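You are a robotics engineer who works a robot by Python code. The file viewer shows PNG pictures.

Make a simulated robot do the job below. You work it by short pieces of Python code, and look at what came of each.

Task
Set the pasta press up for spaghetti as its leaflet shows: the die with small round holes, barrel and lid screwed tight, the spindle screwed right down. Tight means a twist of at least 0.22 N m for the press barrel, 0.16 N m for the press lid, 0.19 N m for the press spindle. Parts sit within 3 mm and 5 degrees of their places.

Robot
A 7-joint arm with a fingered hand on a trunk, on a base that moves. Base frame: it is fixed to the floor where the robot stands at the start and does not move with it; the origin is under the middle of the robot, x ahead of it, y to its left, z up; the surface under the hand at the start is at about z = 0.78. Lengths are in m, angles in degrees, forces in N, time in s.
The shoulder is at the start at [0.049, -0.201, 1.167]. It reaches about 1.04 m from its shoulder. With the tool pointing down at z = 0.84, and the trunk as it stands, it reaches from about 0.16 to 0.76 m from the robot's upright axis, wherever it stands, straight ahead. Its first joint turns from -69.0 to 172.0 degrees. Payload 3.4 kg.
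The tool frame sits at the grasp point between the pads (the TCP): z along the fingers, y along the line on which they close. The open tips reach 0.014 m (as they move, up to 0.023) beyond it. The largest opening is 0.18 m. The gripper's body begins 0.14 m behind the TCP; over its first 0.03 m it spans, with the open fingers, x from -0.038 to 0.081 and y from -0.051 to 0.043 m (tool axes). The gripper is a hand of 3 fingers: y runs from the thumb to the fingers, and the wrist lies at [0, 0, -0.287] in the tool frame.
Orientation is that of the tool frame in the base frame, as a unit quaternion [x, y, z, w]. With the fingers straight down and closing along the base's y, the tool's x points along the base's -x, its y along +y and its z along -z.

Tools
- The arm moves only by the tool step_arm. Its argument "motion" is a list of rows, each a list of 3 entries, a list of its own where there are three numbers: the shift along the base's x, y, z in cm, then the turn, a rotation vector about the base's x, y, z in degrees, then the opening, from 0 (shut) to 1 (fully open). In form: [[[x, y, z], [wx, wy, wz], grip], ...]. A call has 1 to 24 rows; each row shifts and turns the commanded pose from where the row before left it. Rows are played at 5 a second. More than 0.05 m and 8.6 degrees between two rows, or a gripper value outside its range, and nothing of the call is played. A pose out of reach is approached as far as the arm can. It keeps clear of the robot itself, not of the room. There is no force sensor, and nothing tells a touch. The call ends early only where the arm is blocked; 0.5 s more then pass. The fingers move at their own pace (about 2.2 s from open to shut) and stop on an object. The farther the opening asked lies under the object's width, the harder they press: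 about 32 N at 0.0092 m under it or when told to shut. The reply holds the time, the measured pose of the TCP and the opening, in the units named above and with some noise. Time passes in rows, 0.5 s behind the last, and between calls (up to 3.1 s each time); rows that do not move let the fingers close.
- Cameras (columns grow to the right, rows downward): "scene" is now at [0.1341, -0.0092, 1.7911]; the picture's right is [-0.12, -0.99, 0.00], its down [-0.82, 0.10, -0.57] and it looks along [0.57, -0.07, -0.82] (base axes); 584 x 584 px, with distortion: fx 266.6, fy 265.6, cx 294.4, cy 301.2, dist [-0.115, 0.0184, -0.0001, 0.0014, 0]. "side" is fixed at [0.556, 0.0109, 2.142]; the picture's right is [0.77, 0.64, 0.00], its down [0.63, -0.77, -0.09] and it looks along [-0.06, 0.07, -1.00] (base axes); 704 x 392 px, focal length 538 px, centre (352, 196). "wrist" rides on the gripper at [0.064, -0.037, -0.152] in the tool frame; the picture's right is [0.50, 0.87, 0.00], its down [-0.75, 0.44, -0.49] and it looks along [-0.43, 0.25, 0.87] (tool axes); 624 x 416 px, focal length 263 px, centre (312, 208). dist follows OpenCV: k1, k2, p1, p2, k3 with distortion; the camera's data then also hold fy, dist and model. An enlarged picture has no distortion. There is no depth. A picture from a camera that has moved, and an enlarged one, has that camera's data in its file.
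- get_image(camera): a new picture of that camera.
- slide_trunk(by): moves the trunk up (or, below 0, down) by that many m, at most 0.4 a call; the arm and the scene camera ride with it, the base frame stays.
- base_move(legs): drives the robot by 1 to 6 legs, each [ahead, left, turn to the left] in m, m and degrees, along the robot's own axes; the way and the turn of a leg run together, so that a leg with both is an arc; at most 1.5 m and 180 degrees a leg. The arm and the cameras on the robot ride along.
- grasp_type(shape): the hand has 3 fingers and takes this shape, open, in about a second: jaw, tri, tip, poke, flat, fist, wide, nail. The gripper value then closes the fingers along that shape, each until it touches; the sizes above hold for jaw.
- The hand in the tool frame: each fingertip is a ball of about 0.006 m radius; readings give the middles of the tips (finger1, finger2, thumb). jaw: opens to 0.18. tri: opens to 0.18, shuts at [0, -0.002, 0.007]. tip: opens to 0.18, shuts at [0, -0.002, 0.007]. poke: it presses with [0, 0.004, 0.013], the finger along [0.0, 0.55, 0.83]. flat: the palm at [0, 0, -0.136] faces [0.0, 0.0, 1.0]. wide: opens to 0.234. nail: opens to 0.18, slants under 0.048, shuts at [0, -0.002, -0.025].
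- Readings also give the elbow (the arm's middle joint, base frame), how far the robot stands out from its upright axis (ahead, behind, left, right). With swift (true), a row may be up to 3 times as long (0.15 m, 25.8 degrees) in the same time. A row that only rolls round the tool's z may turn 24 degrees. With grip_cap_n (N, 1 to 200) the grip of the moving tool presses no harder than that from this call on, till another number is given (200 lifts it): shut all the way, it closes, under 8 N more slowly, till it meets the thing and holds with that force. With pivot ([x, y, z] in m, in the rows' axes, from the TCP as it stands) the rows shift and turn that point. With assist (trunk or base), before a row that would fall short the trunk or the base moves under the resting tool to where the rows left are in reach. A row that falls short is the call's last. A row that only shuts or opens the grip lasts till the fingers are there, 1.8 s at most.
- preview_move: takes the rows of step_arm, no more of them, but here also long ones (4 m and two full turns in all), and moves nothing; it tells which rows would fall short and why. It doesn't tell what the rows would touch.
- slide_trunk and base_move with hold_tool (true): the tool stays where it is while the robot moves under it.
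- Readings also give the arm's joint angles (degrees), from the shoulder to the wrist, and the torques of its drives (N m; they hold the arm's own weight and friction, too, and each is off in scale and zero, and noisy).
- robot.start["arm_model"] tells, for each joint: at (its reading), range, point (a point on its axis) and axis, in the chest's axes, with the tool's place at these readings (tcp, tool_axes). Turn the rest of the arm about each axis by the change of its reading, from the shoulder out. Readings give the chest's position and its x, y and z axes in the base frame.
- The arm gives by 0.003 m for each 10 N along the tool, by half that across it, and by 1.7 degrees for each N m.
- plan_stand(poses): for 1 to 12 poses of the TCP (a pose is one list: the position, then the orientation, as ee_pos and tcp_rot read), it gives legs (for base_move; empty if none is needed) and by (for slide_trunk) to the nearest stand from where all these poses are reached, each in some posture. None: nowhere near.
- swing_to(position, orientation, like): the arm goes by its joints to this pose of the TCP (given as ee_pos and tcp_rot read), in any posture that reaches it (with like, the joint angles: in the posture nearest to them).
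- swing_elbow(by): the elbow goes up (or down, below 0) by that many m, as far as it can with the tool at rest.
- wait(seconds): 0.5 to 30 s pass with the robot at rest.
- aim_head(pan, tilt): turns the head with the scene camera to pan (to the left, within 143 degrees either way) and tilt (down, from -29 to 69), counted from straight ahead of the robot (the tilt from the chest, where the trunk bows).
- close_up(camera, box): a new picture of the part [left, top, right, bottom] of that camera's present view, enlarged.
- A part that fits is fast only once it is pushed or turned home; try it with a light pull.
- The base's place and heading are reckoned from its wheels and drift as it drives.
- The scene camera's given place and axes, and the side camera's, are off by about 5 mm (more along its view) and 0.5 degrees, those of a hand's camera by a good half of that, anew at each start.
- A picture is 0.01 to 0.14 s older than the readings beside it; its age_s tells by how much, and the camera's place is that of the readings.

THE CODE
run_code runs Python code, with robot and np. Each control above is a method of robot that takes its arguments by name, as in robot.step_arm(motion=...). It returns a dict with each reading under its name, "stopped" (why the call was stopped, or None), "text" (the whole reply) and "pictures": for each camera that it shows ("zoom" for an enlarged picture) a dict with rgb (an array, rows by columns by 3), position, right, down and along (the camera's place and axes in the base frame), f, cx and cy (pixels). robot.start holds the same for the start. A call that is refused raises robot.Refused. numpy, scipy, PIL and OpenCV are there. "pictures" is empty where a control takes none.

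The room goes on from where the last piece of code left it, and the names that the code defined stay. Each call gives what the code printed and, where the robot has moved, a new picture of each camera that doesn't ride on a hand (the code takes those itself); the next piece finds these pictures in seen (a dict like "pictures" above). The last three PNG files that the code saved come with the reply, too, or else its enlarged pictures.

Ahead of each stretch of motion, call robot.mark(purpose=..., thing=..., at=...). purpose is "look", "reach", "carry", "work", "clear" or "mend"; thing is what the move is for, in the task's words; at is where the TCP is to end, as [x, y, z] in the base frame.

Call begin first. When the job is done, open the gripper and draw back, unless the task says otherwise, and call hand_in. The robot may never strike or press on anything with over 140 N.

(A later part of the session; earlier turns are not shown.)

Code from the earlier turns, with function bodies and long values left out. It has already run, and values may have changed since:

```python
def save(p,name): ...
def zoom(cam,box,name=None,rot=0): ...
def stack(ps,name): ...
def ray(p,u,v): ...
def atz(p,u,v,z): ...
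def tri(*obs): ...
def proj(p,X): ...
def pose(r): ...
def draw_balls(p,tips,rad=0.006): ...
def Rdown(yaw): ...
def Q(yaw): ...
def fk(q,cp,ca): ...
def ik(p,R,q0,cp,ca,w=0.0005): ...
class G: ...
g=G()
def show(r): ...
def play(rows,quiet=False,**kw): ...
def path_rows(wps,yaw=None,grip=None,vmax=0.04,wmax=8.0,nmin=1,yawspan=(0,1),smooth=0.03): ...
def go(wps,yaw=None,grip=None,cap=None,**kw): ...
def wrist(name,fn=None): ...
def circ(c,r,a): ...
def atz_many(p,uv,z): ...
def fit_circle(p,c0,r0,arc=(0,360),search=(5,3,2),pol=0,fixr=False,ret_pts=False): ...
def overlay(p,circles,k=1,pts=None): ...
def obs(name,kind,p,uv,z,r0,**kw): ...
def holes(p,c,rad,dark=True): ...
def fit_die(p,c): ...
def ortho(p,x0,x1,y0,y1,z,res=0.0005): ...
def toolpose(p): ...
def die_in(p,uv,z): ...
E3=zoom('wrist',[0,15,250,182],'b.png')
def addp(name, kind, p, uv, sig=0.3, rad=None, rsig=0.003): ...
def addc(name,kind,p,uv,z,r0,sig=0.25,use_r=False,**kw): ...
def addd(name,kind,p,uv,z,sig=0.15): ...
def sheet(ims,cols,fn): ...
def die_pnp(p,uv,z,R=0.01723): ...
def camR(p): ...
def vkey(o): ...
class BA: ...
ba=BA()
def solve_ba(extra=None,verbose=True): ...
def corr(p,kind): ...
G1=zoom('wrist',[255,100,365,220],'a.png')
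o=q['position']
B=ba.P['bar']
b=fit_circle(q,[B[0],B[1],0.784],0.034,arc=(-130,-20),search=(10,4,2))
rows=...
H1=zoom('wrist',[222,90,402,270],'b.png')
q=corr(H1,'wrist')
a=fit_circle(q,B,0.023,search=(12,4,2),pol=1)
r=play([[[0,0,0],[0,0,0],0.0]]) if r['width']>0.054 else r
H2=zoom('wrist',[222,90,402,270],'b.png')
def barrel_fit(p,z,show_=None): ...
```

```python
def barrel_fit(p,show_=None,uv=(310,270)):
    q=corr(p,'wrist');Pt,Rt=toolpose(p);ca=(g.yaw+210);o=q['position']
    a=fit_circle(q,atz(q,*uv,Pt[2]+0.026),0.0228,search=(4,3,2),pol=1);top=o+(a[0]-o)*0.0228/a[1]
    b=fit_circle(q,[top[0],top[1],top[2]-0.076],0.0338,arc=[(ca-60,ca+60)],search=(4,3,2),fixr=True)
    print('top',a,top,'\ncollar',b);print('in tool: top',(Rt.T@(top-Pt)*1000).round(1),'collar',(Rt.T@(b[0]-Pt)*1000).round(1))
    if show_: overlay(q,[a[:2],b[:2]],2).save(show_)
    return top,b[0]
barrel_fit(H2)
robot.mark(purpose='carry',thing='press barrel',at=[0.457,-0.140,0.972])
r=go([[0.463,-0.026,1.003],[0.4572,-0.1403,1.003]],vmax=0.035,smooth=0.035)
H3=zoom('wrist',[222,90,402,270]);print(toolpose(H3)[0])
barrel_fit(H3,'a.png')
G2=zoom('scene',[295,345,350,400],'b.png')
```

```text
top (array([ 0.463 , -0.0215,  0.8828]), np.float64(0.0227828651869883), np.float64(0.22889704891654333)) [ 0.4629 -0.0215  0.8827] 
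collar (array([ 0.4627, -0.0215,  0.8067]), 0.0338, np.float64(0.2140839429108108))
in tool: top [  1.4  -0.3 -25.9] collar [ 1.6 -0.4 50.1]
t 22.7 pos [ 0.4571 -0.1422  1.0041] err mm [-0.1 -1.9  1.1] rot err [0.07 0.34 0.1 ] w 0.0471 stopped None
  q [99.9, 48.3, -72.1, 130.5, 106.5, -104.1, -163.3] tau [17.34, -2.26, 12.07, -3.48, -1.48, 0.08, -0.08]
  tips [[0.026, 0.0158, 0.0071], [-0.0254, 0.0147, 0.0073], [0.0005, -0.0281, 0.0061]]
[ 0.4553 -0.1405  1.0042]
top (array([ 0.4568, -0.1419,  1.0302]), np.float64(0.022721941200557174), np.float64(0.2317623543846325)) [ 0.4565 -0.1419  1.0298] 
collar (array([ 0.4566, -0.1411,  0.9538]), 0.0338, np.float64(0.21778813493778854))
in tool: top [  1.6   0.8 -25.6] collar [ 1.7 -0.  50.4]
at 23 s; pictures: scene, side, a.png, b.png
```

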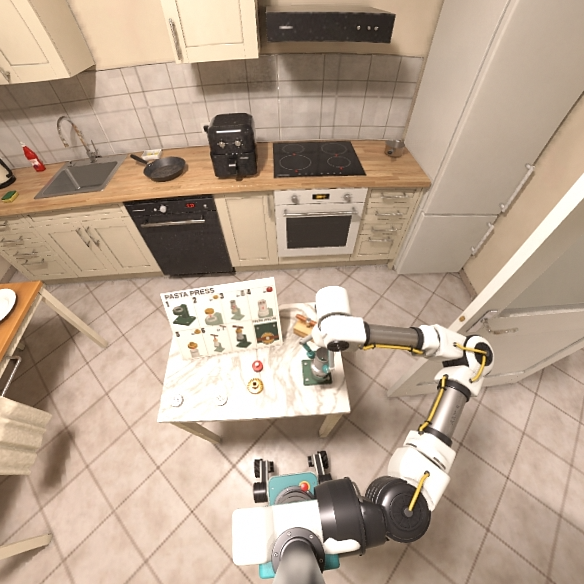

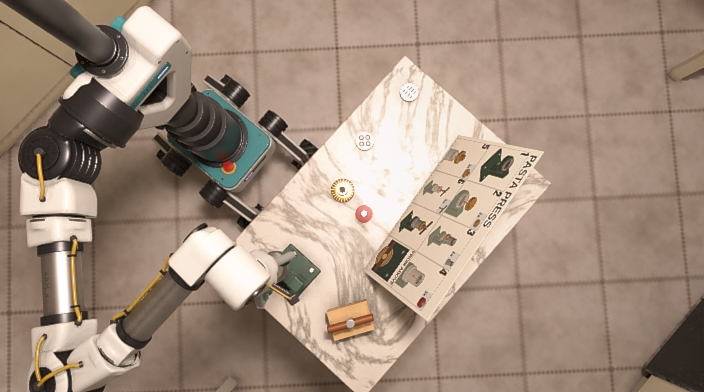

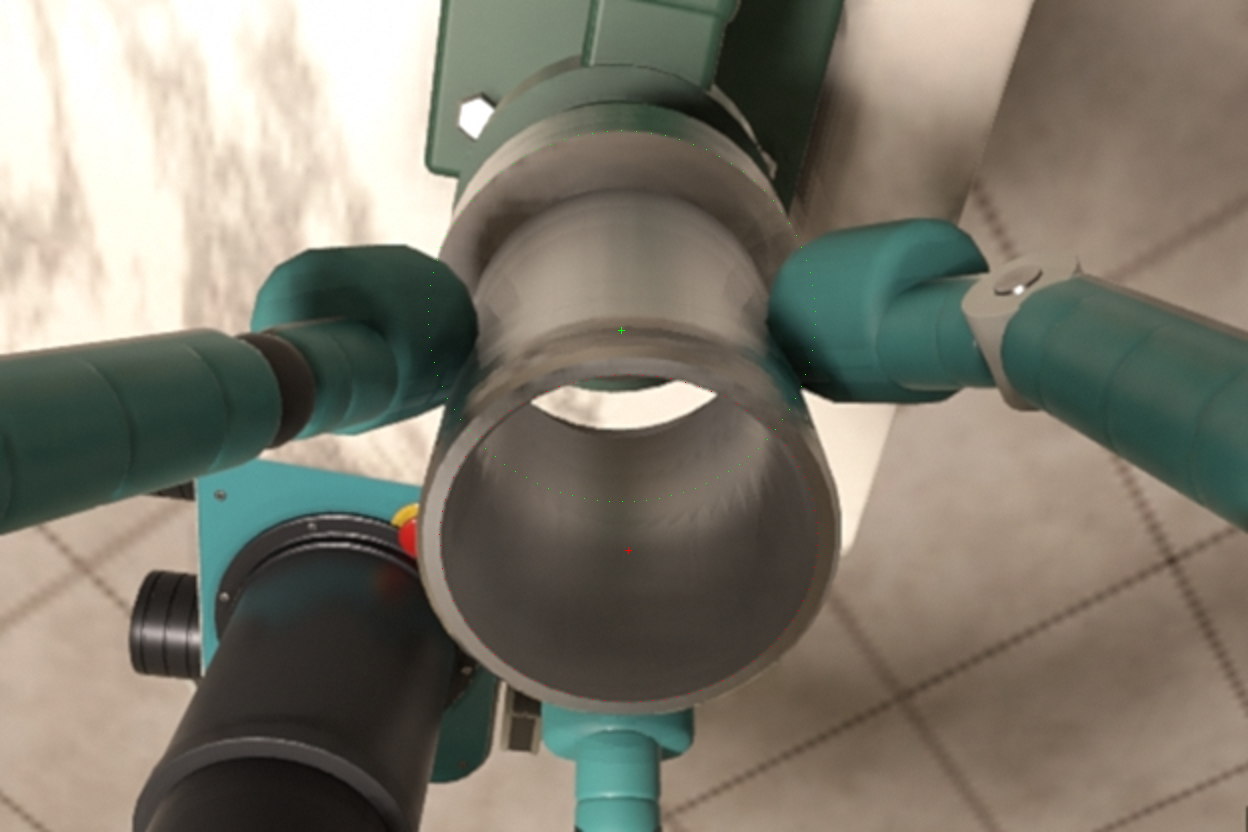

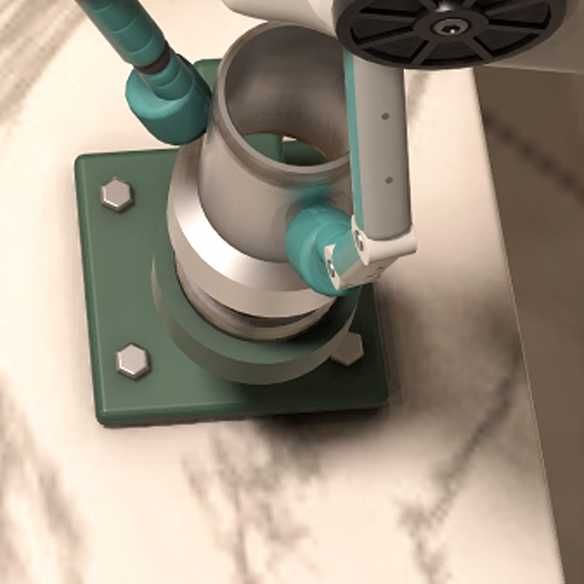

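```python
q=corr(H3,'wrist')
a=fit_circle(q,[0.4555,-0.141,0.8932],0.0359,arc=[(-60,70)],search=(3,2,2),fixr=True);print('green',a)
overlay(q,[a[:2]],2).save('a.png')
q2=corr(G2,'scene')
a=fit_circle(q2,ba.P['green'],0.0359,arc=[(90,230)],search=(3,2,2),fixr=True);print('green',a)
b=fit_circle(q2,[0.4566,-0.141,0.9538],0.0338,arc=[(80,200)],search=(6,2,2),fixr=True);print('collar',b)
c=fit_circle(q2,[0.4566,-0.1419,1.03],0.0228,arc=[(40,200)],search=(6,2,2),fixr=True,pol=1);print('top',c)
overlay(q2,[a[:2],b[:2],c[:2],(b[0]-[0,0,0.023],0.0338)],2).save('b.png')
```

```text
green (array([ 0.4554, -0.1397,  0.8932]), 0.0359, np.float64(0.5214823929520723))
green (array([ 0.4563, -0.1413,  0.8936]), 0.0359, np.float64(0.2330779135269247))
collar (array([ 0.4573, -0.1426,  0.9538]), 0.0338, np.float64(0.23960553756998798))
top (array([ 0.4571, -0.1439,  1.03  ]), 0.0228, np.float64(0.22087160403613798))
at 23 s; pictures: a.png, b.png
```

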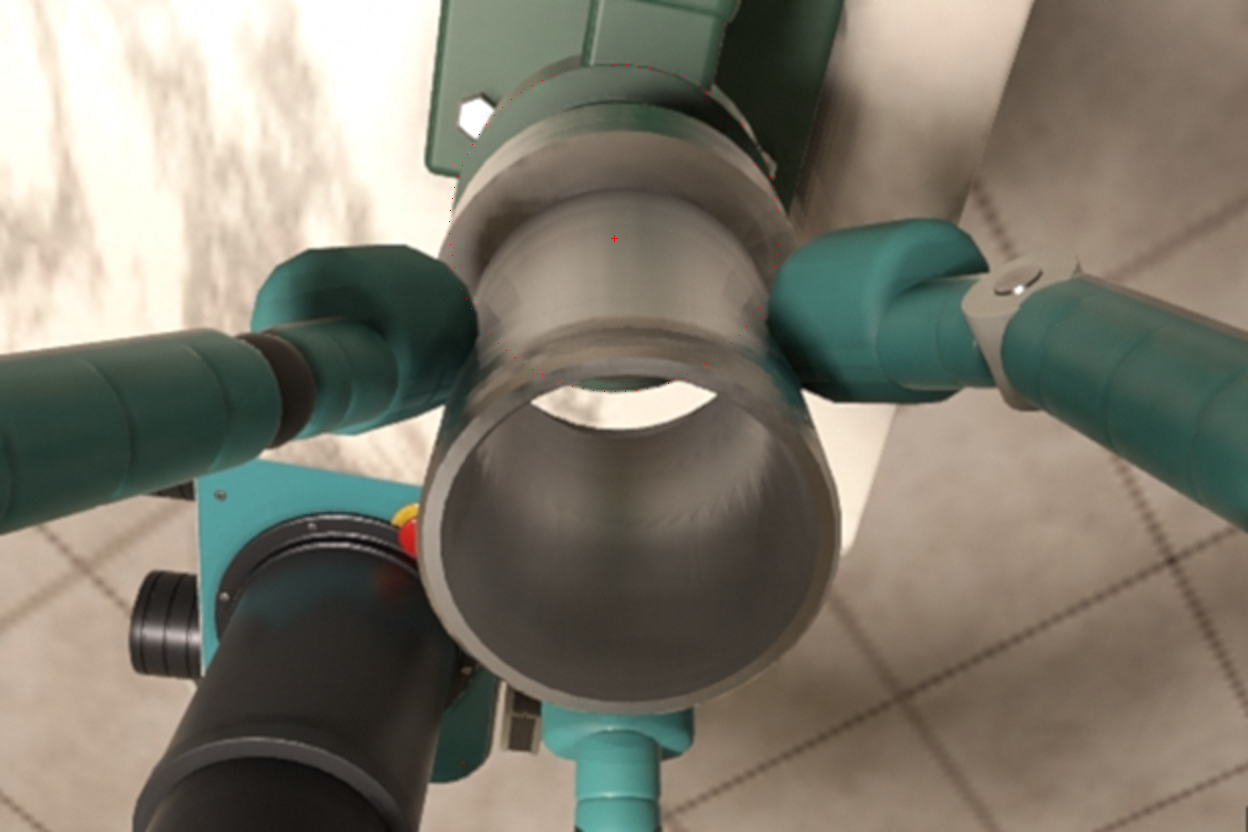

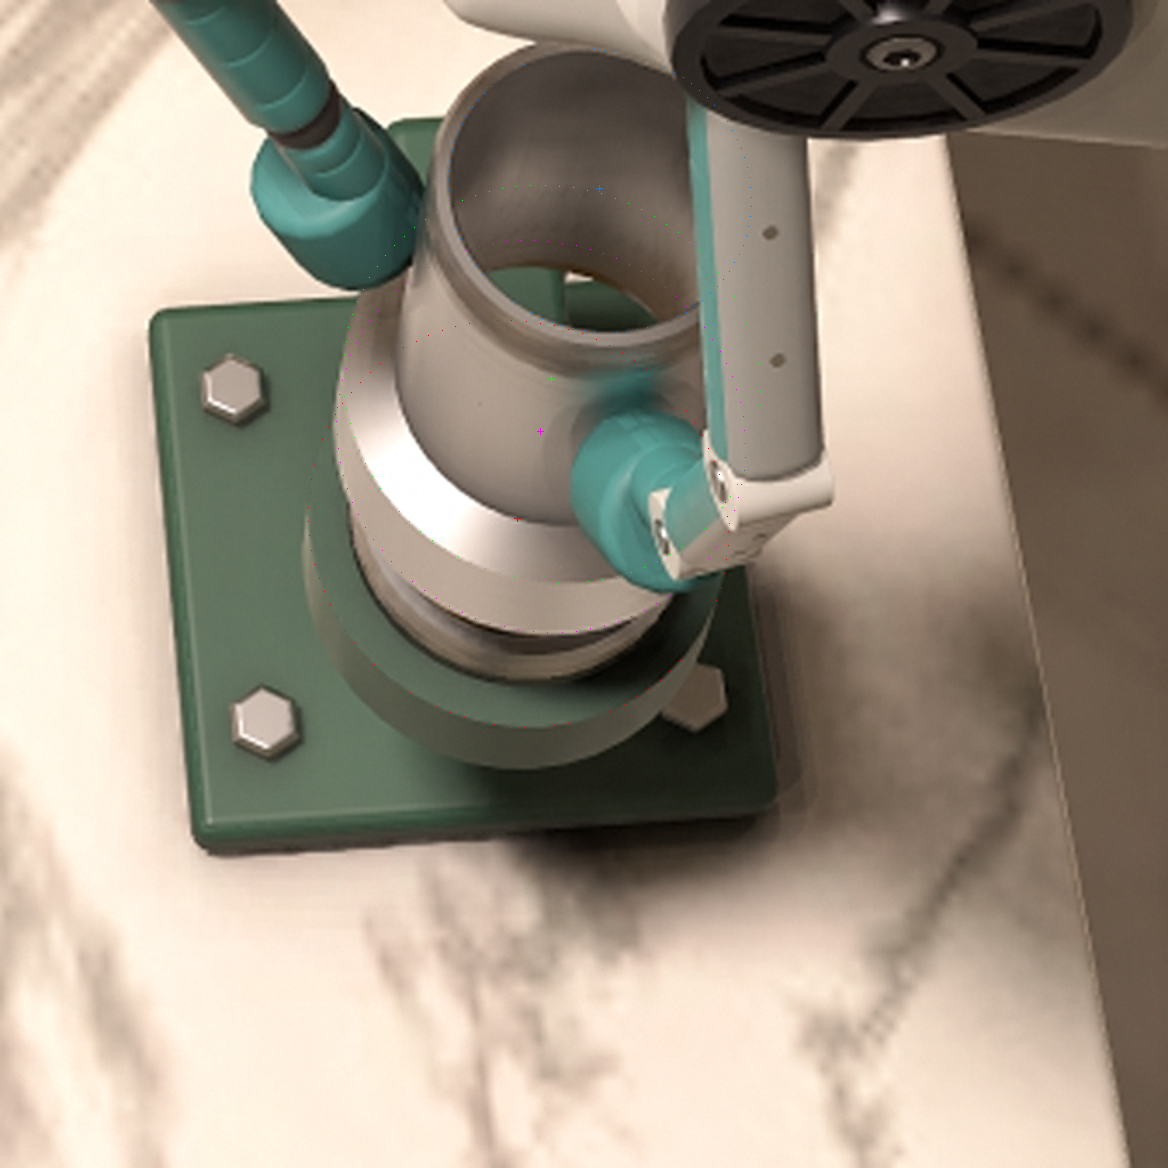

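```python
r=go([[0.4561,-0.1392,0.988],[0.4561,-0.1392,0.9705]],vmax=0.007,smooth=0.005)
H4=zoom('wrist',[222,90,402,270]);print(toolpose(H4)[0])
barrel_fit(H4,'a.png')
def scene_barrel(z,fn='b.png'):
    G2=zoom('scene',[295,345,350,400]);q2=corr(G2,'scene')
    a=fit_circle(q2,ba.P['green']+[0.0008,-0.0005,0],0.0359,arc=[(100,230)],search=(3,2,2),fixr=True);print('green',a)
    overlay(q2,[a[:2],(np.r_[a[0][:2],z],0.0338),(np.r_[a[0][:2],z-0.023],0.0338),(np.r_[a[0][:2],z+0.076],0.0228)],2).save(fn)
    return q2
q2=scene_barrel(toolpose(H4)[0][2]-0.0504)
```

```text
t 24.3 pos [ 0.4557 -0.139   0.9792] err mm [-0.4  0.2  8.7] rot err [ 0.07 -0.25 -0.01] w 0.0477 stopped None
  q [96.9, 48.8, -73.5, 132.2, 102.4, -102.4, -163.1] tau [10.69, -1.27, 7.08, -2.21, -0.67, 0.47, -0.16]
  tips [[0.026, 0.0158, 0.0071], [-0.0248, 0.0146, 0.0062], [-0.0001, -0.0269, 0.0058]]
[ 0.4551 -0.1399  0.9779]
top (array([ 0.4557, -0.1408,  1.0039]), np.float64(0.022905758438453237), np.float64(0.3268468561236907)) [ 0.4561 -0.1408  1.0045] 
collar (array([ 0.4562, -0.1414,  0.9285]), 0.0338, np.float64(0.20673268481633772))
in tool: top [  1.3   0.4 -26.6] collar [ 1.4  1.  49.4]
green (array([ 0.4564, -0.1413,  0.8936]), 0.0359, np.float64(0.2334250830831242))
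at 24 s; pictures: scene, side, a.png, b.png
```

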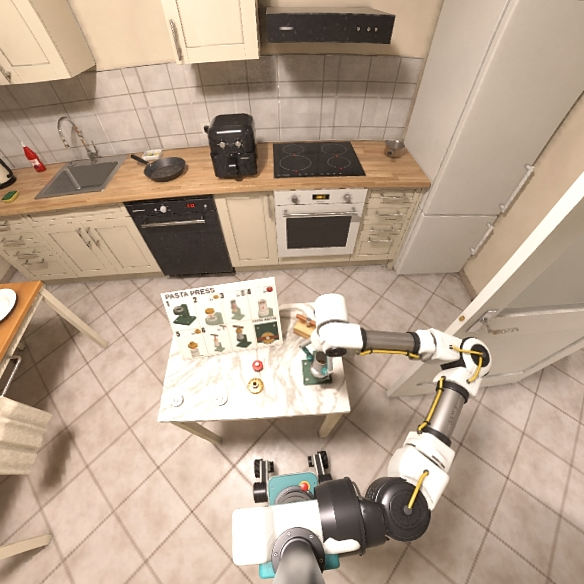

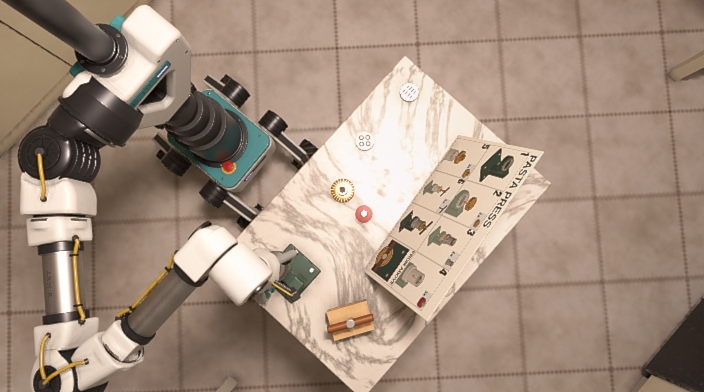

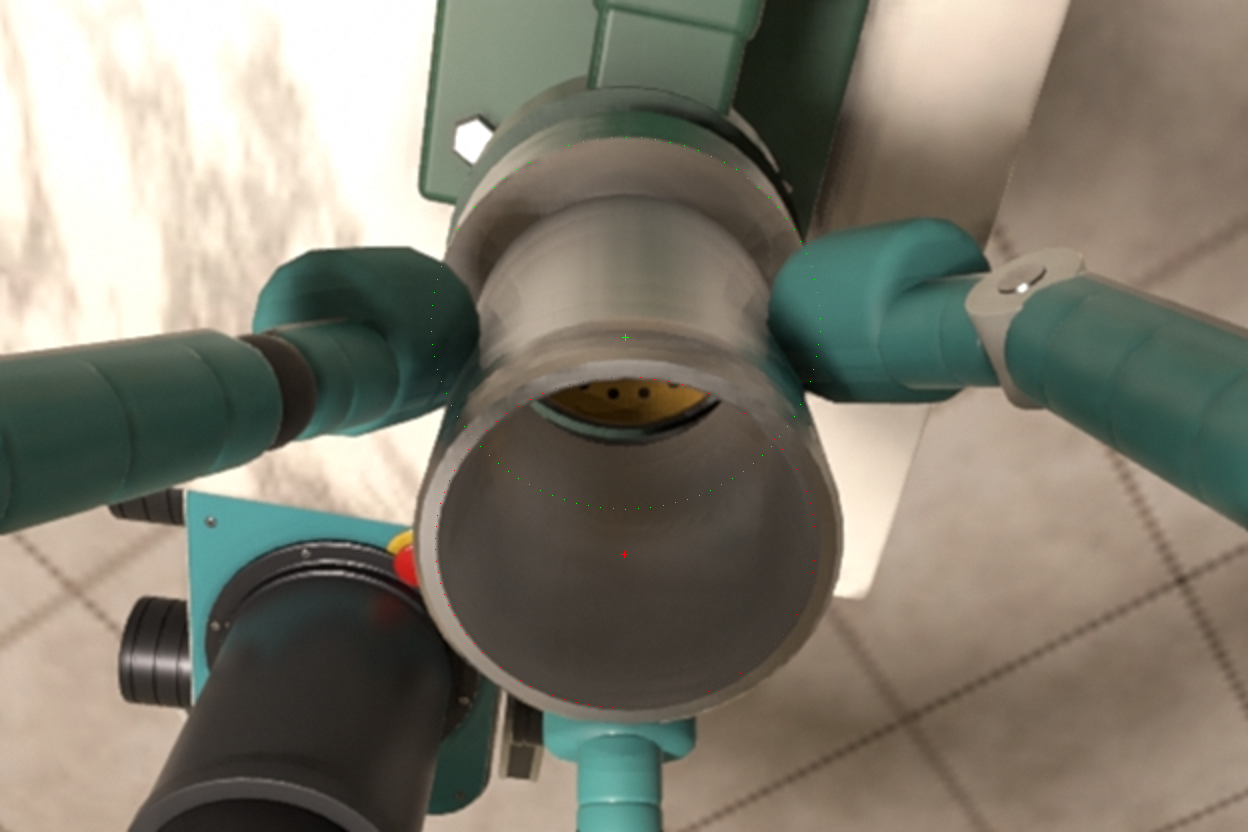

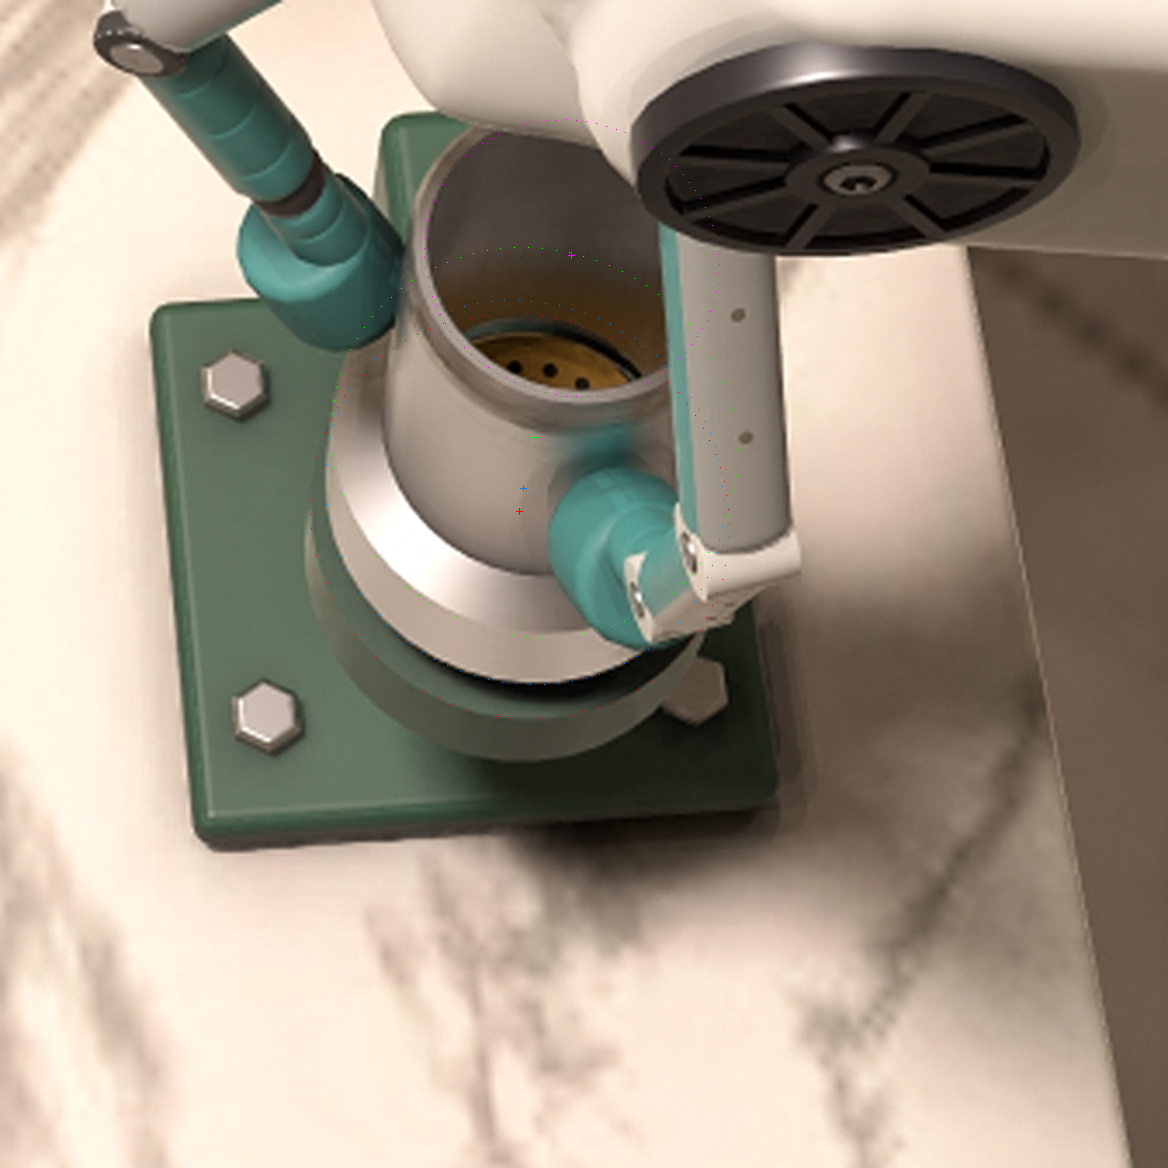

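```python
robot.mark(purpose='work',thing='press barrel',at=[0.456,-0.139,0.968])
rows=[[[0,0,0.35],[0,0,-8],0.0]]+[[[0,0,0],[0,0,-16],0.0]]+[[[0,0,0],[0,0,-22],0.0]]*4+[[[0,0,0],[0,0,-8],0.0]]
r=play(rows)
H4=zoom('wrist',[222,90,402,270]);print(toolpose(H4)[0])
barrel_fit(H4,'a.png')
q2=scene_barrel(toolpose(H4)[0][2]-0.0494)
```

```text
t 26.2 pos [ 0.4579 -0.1406  0.9769] err mm [ 1.8 -1.4  2.9] rot err [ 0.07 -0.22 -0.08] w 0.0477 stopped None
  q [104.0, 49.6, -80.9, 132.3, 104.0, -97.9, -44.0] tau [13.52, -4.65, 9.67, -1.69, 0.0, 1.03, 0.01]
  tips [[0.026, 0.0158, 0.0071], [-0.0249, 0.0143, 0.0055], [-0.0001, -0.029, 0.007]]
[ 0.4565 -0.1393  0.9772]
top (array([ 0.4558, -0.1404,  1.0032]), np.float64(0.022841292271712017), np.float64(0.23474483241631072)) [ 0.4558 -0.1405  1.0035] 
collar (array([ 0.4558, -0.1405,  0.9275]), 0.0338, np.float64(0.19682460834730925))
in tool: top [  1.2  -0.6 -26.2] collar [ 1.5 -0.3 49.8]
green (array([ 0.4564, -0.1414,  0.8936]), 0.0359, np.float64(0.23702167423961268))
at 26 s; pictures: scene, side, a.png, b.png
```

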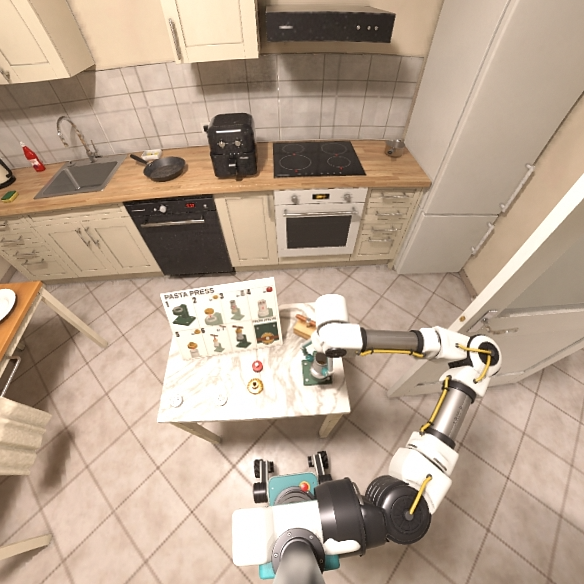

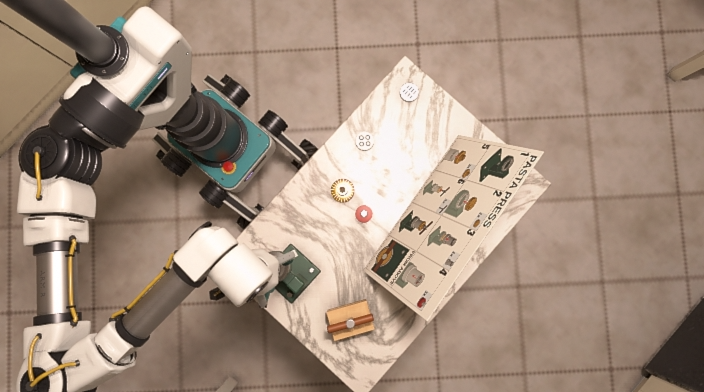

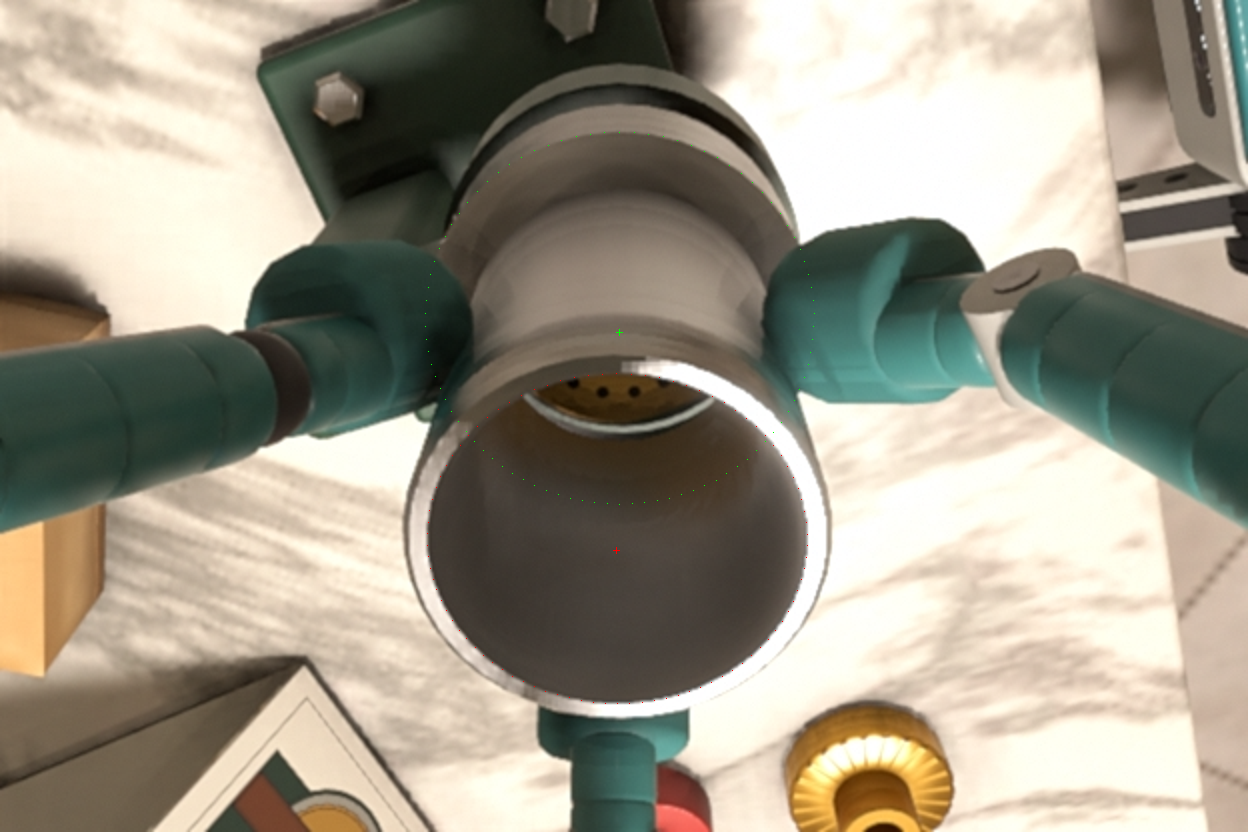

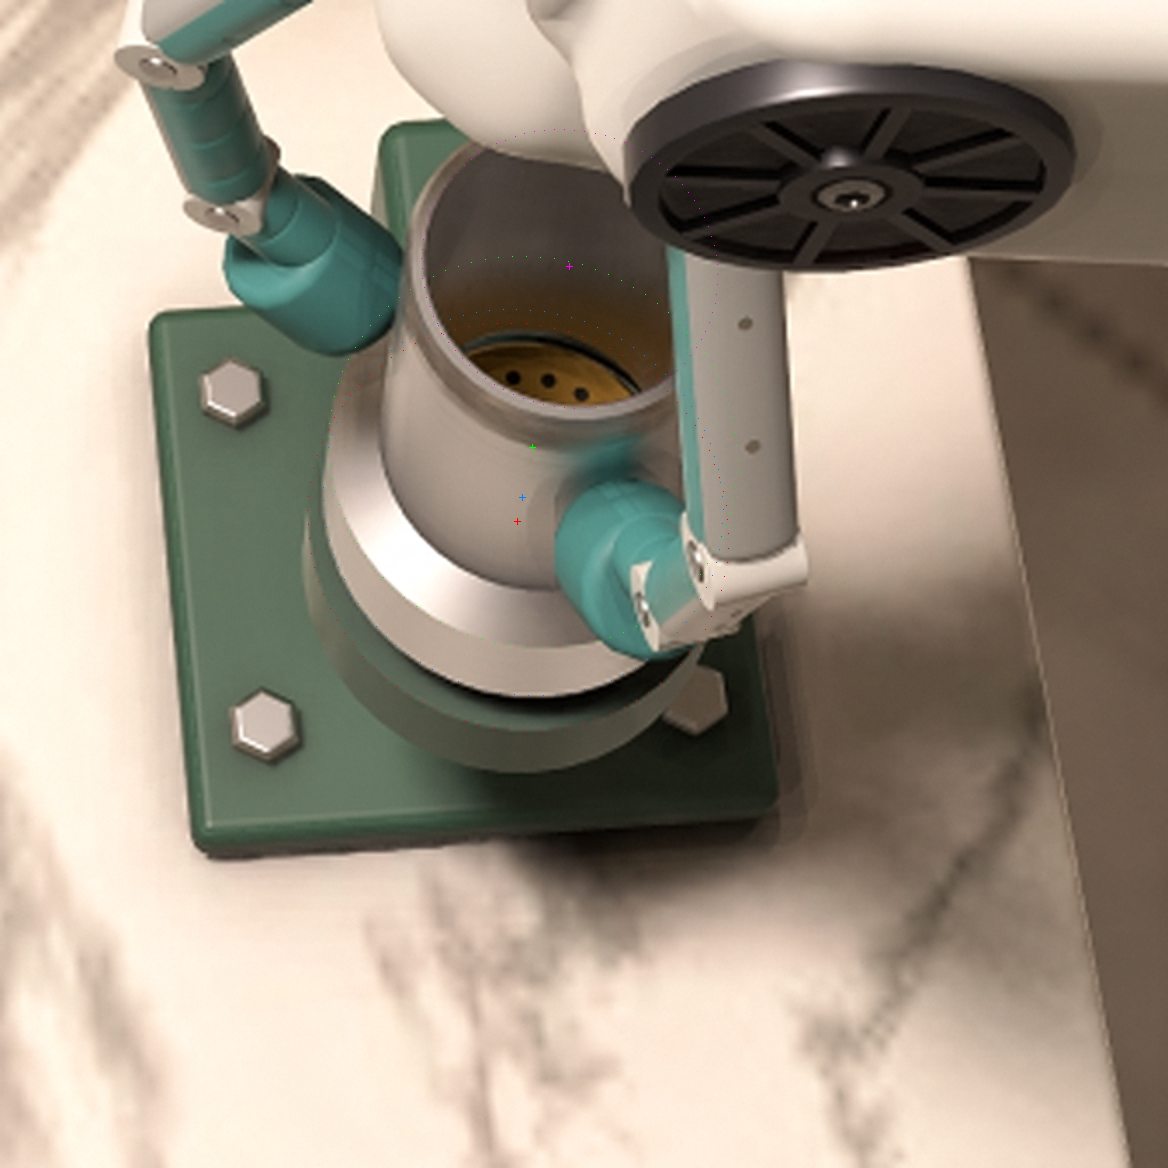

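```python
def turn(deg,dz=0.0,step=22.,grip=0.0,quiet=False,**kw):
    n=max(1,int(np.ceil(abs(deg)/step-1e-9)))
    w=np.ones(n)
    if n>=3: 
        w=np.r_[0.5,np.ones(n-1),0.5]
    w=w/w.sum()
    return play([[[0,0,float(dz*100*x)],[0,0,float(deg*x)],grip] for x in w],quiet=quiet,**kw)
r=turn(-110,-0.0005)
if r['joint torques'][6]<0.2 and not r['stopped']: r=turn(-98,-0.0008)
print([l for l in g.last['text'].split('\n') if 'allow' in l])
H4=zoom('wrist',[222,90,402,270]);print(toolpose(H4)[0])
barrel_fit(H4,'a.png')
q2=scene_barrel(toolpose(H4)[0][2]-0.0498)
```

```text
t 28.0 pos [ 0.4573 -0.1421  0.9771] err mm [ 1.2 -2.9  3.6] rot err [-0.23 -0.12  0.14] w 0.0481 stopped None
  q [107.8, 49.7, -86.9, 132.2, 104.3, -94.3, 65.0] tau [14.58, -4.68, 10.2, -2.33, -1.04, 1.34, -0.06]
  tips [[0.0255, 0.0147, 0.0059], [-0.0261, 0.0139, 0.0069], [-0.0001, -0.029, 0.007]]
t 29.7 pos [ 0.4554 -0.1411  0.9754] err mm [-0.7 -1.9  2.7] rot err [0.09 0.24 0.1 ] w 0.0476 stopped None
  q [113.0, 49.7, -92.4, 132.0, 106.0, -90.8, 162.1] tau [13.22, -3.45, 9.83, -3.16, -1.14, 0.59, -0.1]
  tips [[0.0255, 0.0151, 0.0069], [-0.0244, 0.0154, 0.0072], [0.0003, -0.0281, 0.0067]]
["joints allow a turn about the tool's z of: [10.0, -330.0]"]
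[ 0.4557 -0.1397  0.9758]
top (array([ 0.4568, -0.1401,  1.0018]), np.float64(0.02298027813124955), np.float64(0.2168860462296015)) [ 0.4573 -0.1397  1.0027] 
collar (array([ 0.4571, -0.1398,  0.9267]), 0.0338, np.float64(0.21648753311703708))
in tool: top [  1.4   0.1 -27. ] collar [ 1.5  0.5 49. ]
green (array([ 0.4562, -0.1412,  0.8936]), 0.0359, np.float64(0.23173354127542156))
at 30 s; pictures: scene, side, a.png, b.png
```

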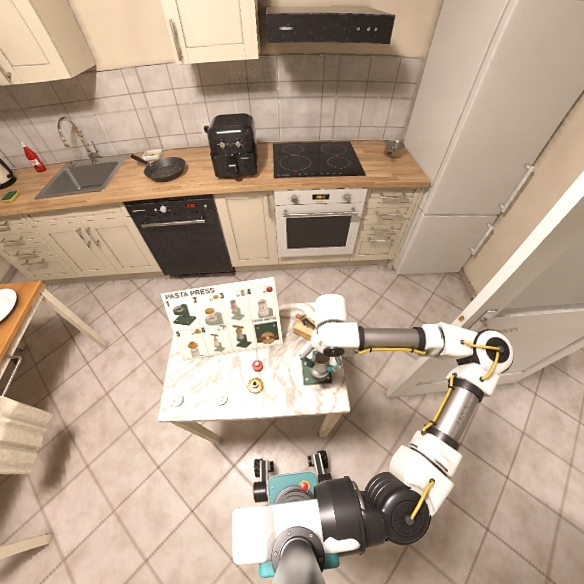

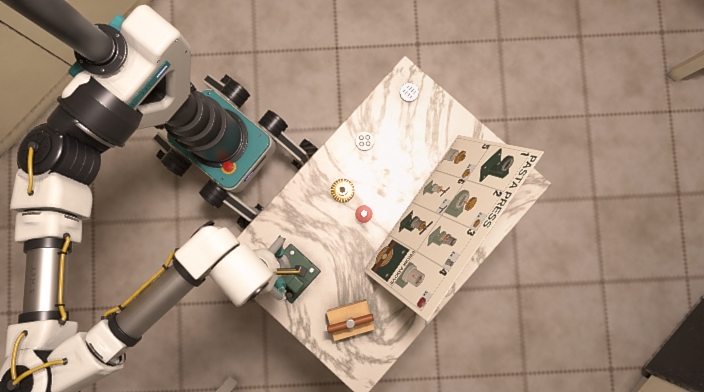

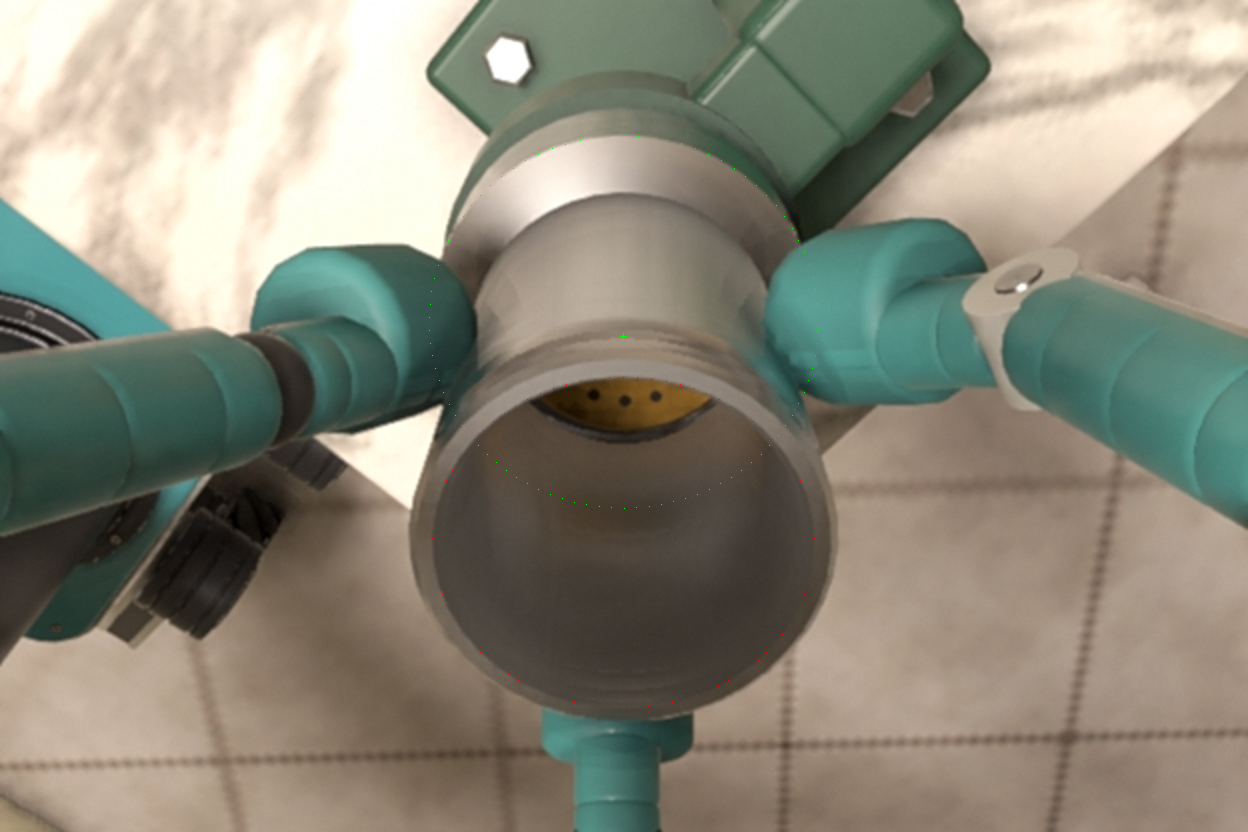

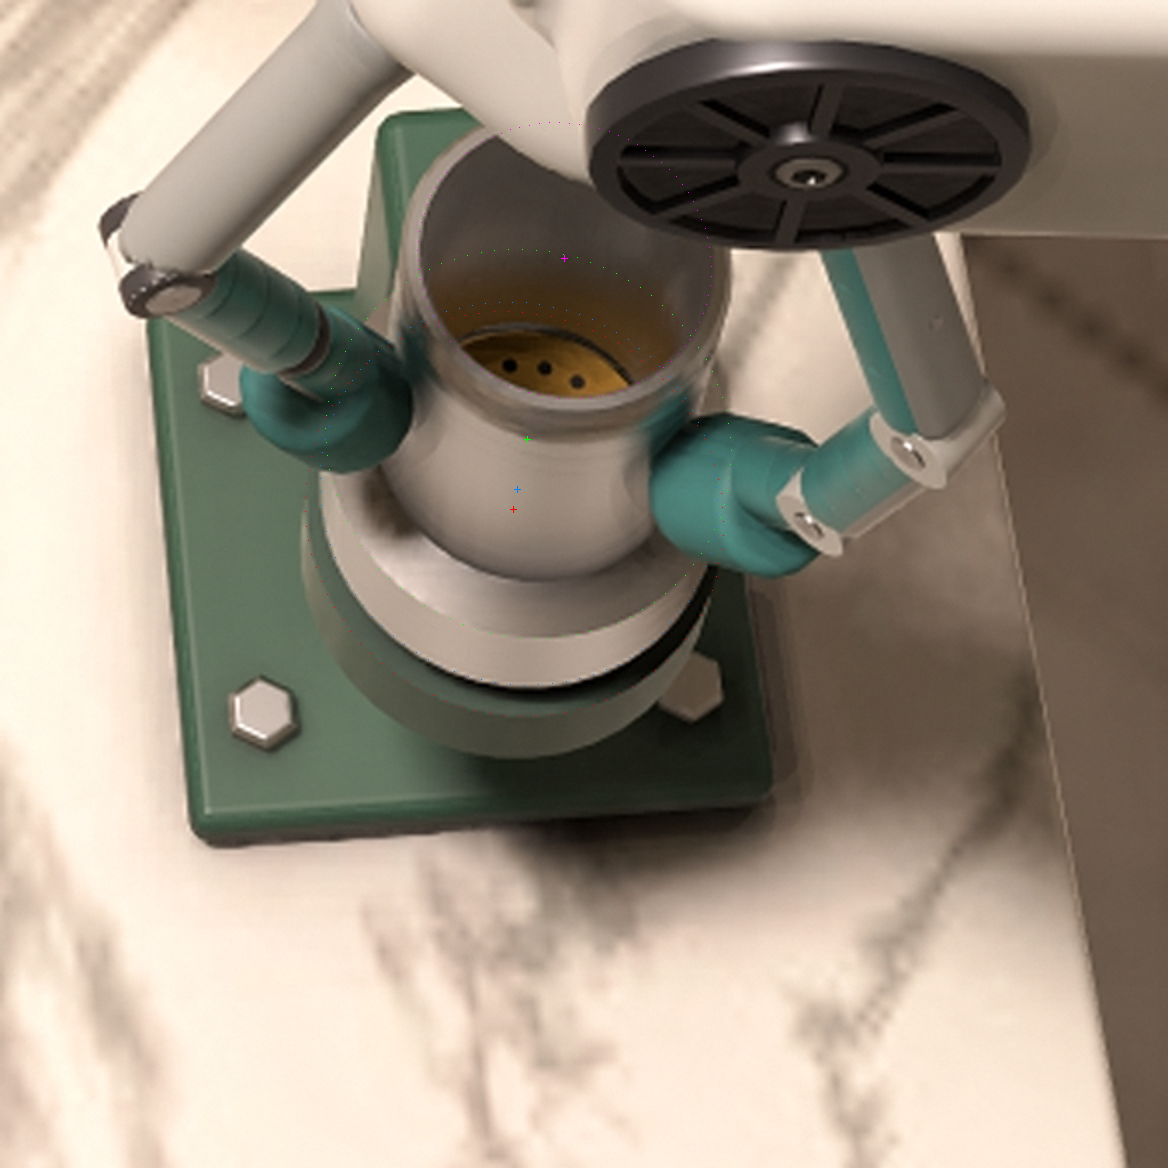

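```python
sc=seen['scene'];print('door foot',atz(sc,388,397,0),atz(sc,583,350,0),'elbow',g.last['elbow'])
def regrip(deg,opening,dz=0.0,cap=None):
    rows=[[[0,0,dz*100],[0,0,0],opening]]
    n=int(np.ceil(abs(deg)/23.9));w=np.r_[0.5,np.ones(n-1),0.5];w/=w.sum()
    rows+=[[[0,0,0],[0,0,float(deg*x)],opening] for x in w]
    rows+=[[[0,0,0],[0,0,0],0.0]]
    return play(rows,**({'grip_cap_n':cap} if cap else {}))
r=regrip(328,0.36,dz=0.0015)
H4=zoom('wrist',[222,90,402,270]);print(toolpose(H4)[0])
barrel_fit(H4,'a.png')
```

```text
door foot [ 0.5127 -0.6869  0.    ] [ 0.5898 -2.4437  0.    ] elbow [0.3098, -0.4766, 1.2522]
t 34.3 pos [ 0.4564 -0.1385  0.974 ] err mm [ 0.3  0.7 -0.2] rot err [0.16 0.2  0.21] w 0.0464 stopped None
  q [95.8, 49.0, -74.1, 132.3, 101.4, -101.8, -163.6] tau [15.65, -1.49, 10.55, -2.02, -1.24, 0.05, -0.08]
  tips [[0.0264, 0.0162, 0.0076], [-0.0248, 0.0137, 0.007], [0.0003, -0.0281, 0.0067]]
[ 0.4559 -0.1402  0.975 ]
top (array([ 0.4564, -0.1427,  1.001 ]), np.float64(0.024441805297230376), np.float64(0.7923701448479612)) [ 0.4613 -0.1419  1.0095] 
collar (array([ 0.462 , -0.1409,  0.9335]), 0.0338, np.float64(0.9862933057771732))
in tool: top [  5.6  -0.4 -34.5] collar [ 6.  -1.6 41.5]
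at 34 s; pictures: scene, side, a.png
```

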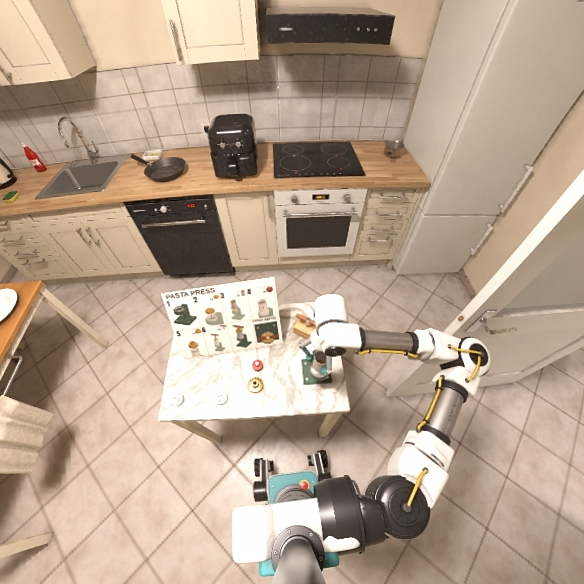

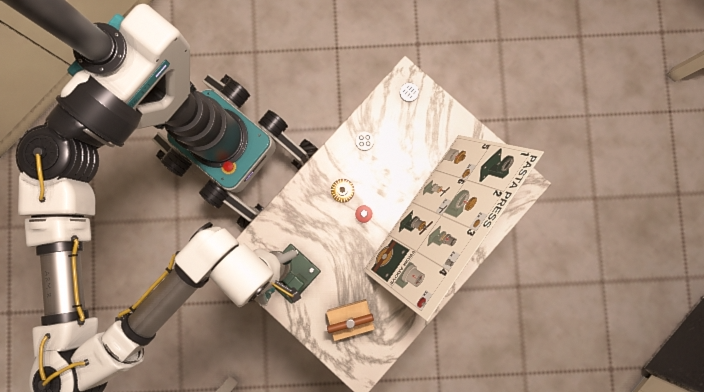

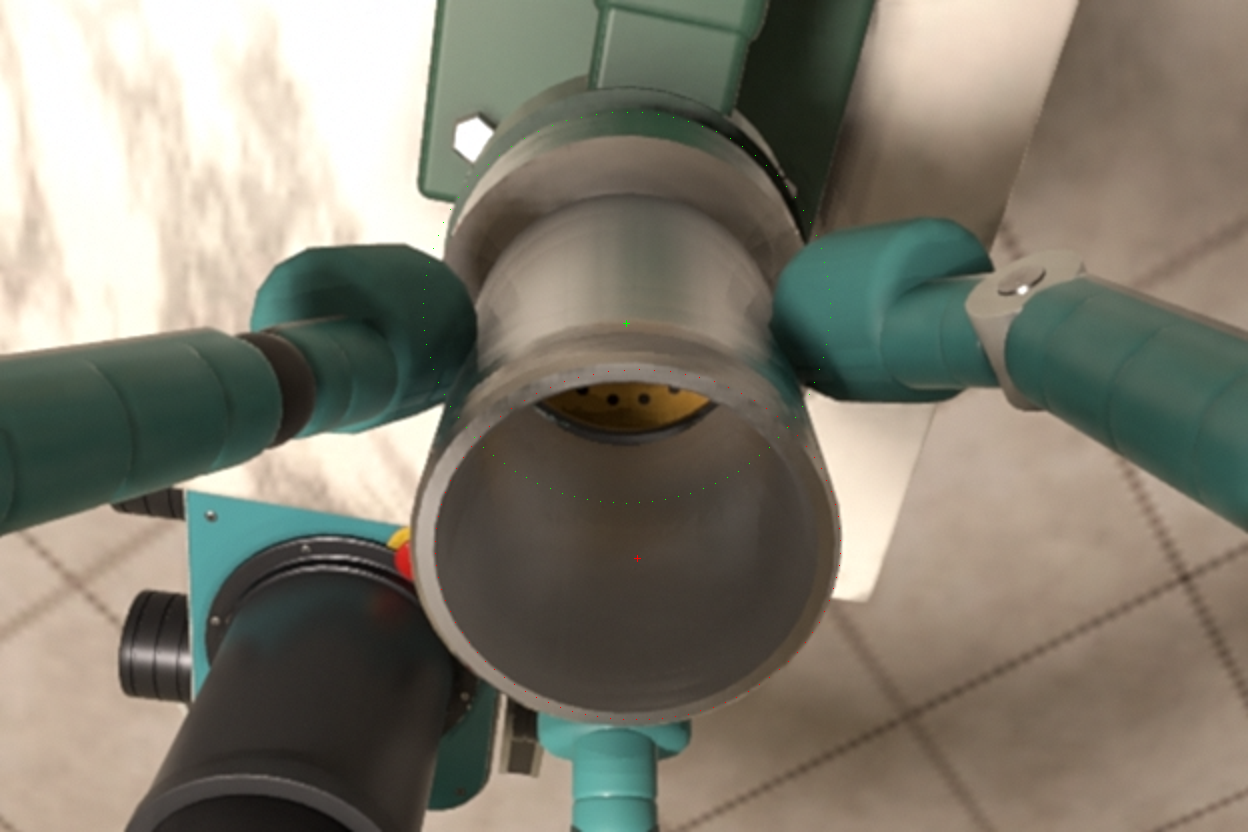

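```python
def yawerr(r): return float((pose(r)[1]*Rdown(g.yaw).inv()).as_rotvec(degrees=True)[2])
def screw(total,chunk,pitch,thr=0.3,step=22.):
    done=0
    while done<total-1e-6:
        d=min(chunk,total-done);n=int(np.ceil(d/step-1e-9))
        r=play([[[0,0,-pitch*100*d/n/360],[0,0,-d/n],0.0]]*n,quiet=True);done+=d
        print(done,'z',r['ee_pos'][2],'err',((np.array(r['ee_pos'])-g.p)*1000).round(1),'lag',round(yawerr(r),2),'tau',r['joint torques'],'q7',r['joint angles'][6],'w',r['width'])
        if r['stopped'] or r['joint torques'][6]+0.1>thr: break
    return r
r=screw(328,66,0.0035)
print(r['fingertips'])
H4=zoom('wrist',[222,90,402,270]);print(toolpose(H4)[0])
barrel_fit(H4,'a.png',uv=(312,274))
q2=scene_barrel(toolpose(H4)[0][2]-0.0494)
```

```text
66 z 0.9728 err [ 0.6 -1.  -0.8] lag -0.38 tau [15.3, -1.91, 11.02, -1.27, -0.32, 0.33, -0.11] q7 -97.3 w 0.0468
132 z 0.9717 err [ 1.3 -0.7 -1.2] lag 0.02 tau [15.13, -3.7, 10.9, -1.26, 0.26, 0.59, -0.12] q7 -32.1 w 0.0472
198 z 0.9723 err [ 0.2 -3.4  0. ] lag 0.01 tau [15.06, -3.94, 11.37, -1.94, -0.32, 1.43, -0.02] q7 33.5 w 0.0472
264 z 0.9706 err [-0.3 -1.6 -1. ] lag -0.01 tau [16.46, -4.65, 12.14, -2.66, -1.27, 1.38, -0.1] q7 99.1 w 0.0469
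328 z 0.9693 err [-0.8 -2.  -1.7] lag -0.02 tau [15.8, -4.41, 11.72, -3.94, -1.94, 0.96, -0.06] q7 162.6 w 0.0469
[[0.0269, 0.0148, 0.0071], [-0.0247, 0.0146, 0.0069], [0.0004, -0.0278, 0.0068]]
[ 0.4545 -0.1415  0.971 ]
top (array([ 0.4555, -0.1423,  0.997 ]), np.float64(0.023212013393482136), np.float64(0.22632239805508186)) [ 0.4565 -0.1414  0.9993] 
collar (array([ 0.4565, -0.1416,  0.9233]), 0.0338, np.float64(0.21093188171559354))
in tool: top [  2.    0.3 -28.2] collar [ 1.9  0.4 47.7]
green (array([ 0.4563, -0.1413,  0.8936]), 0.0359, np.float64(0.23480060943187914))
at 40 s; pictures: scene, side, a.png, b.png
```

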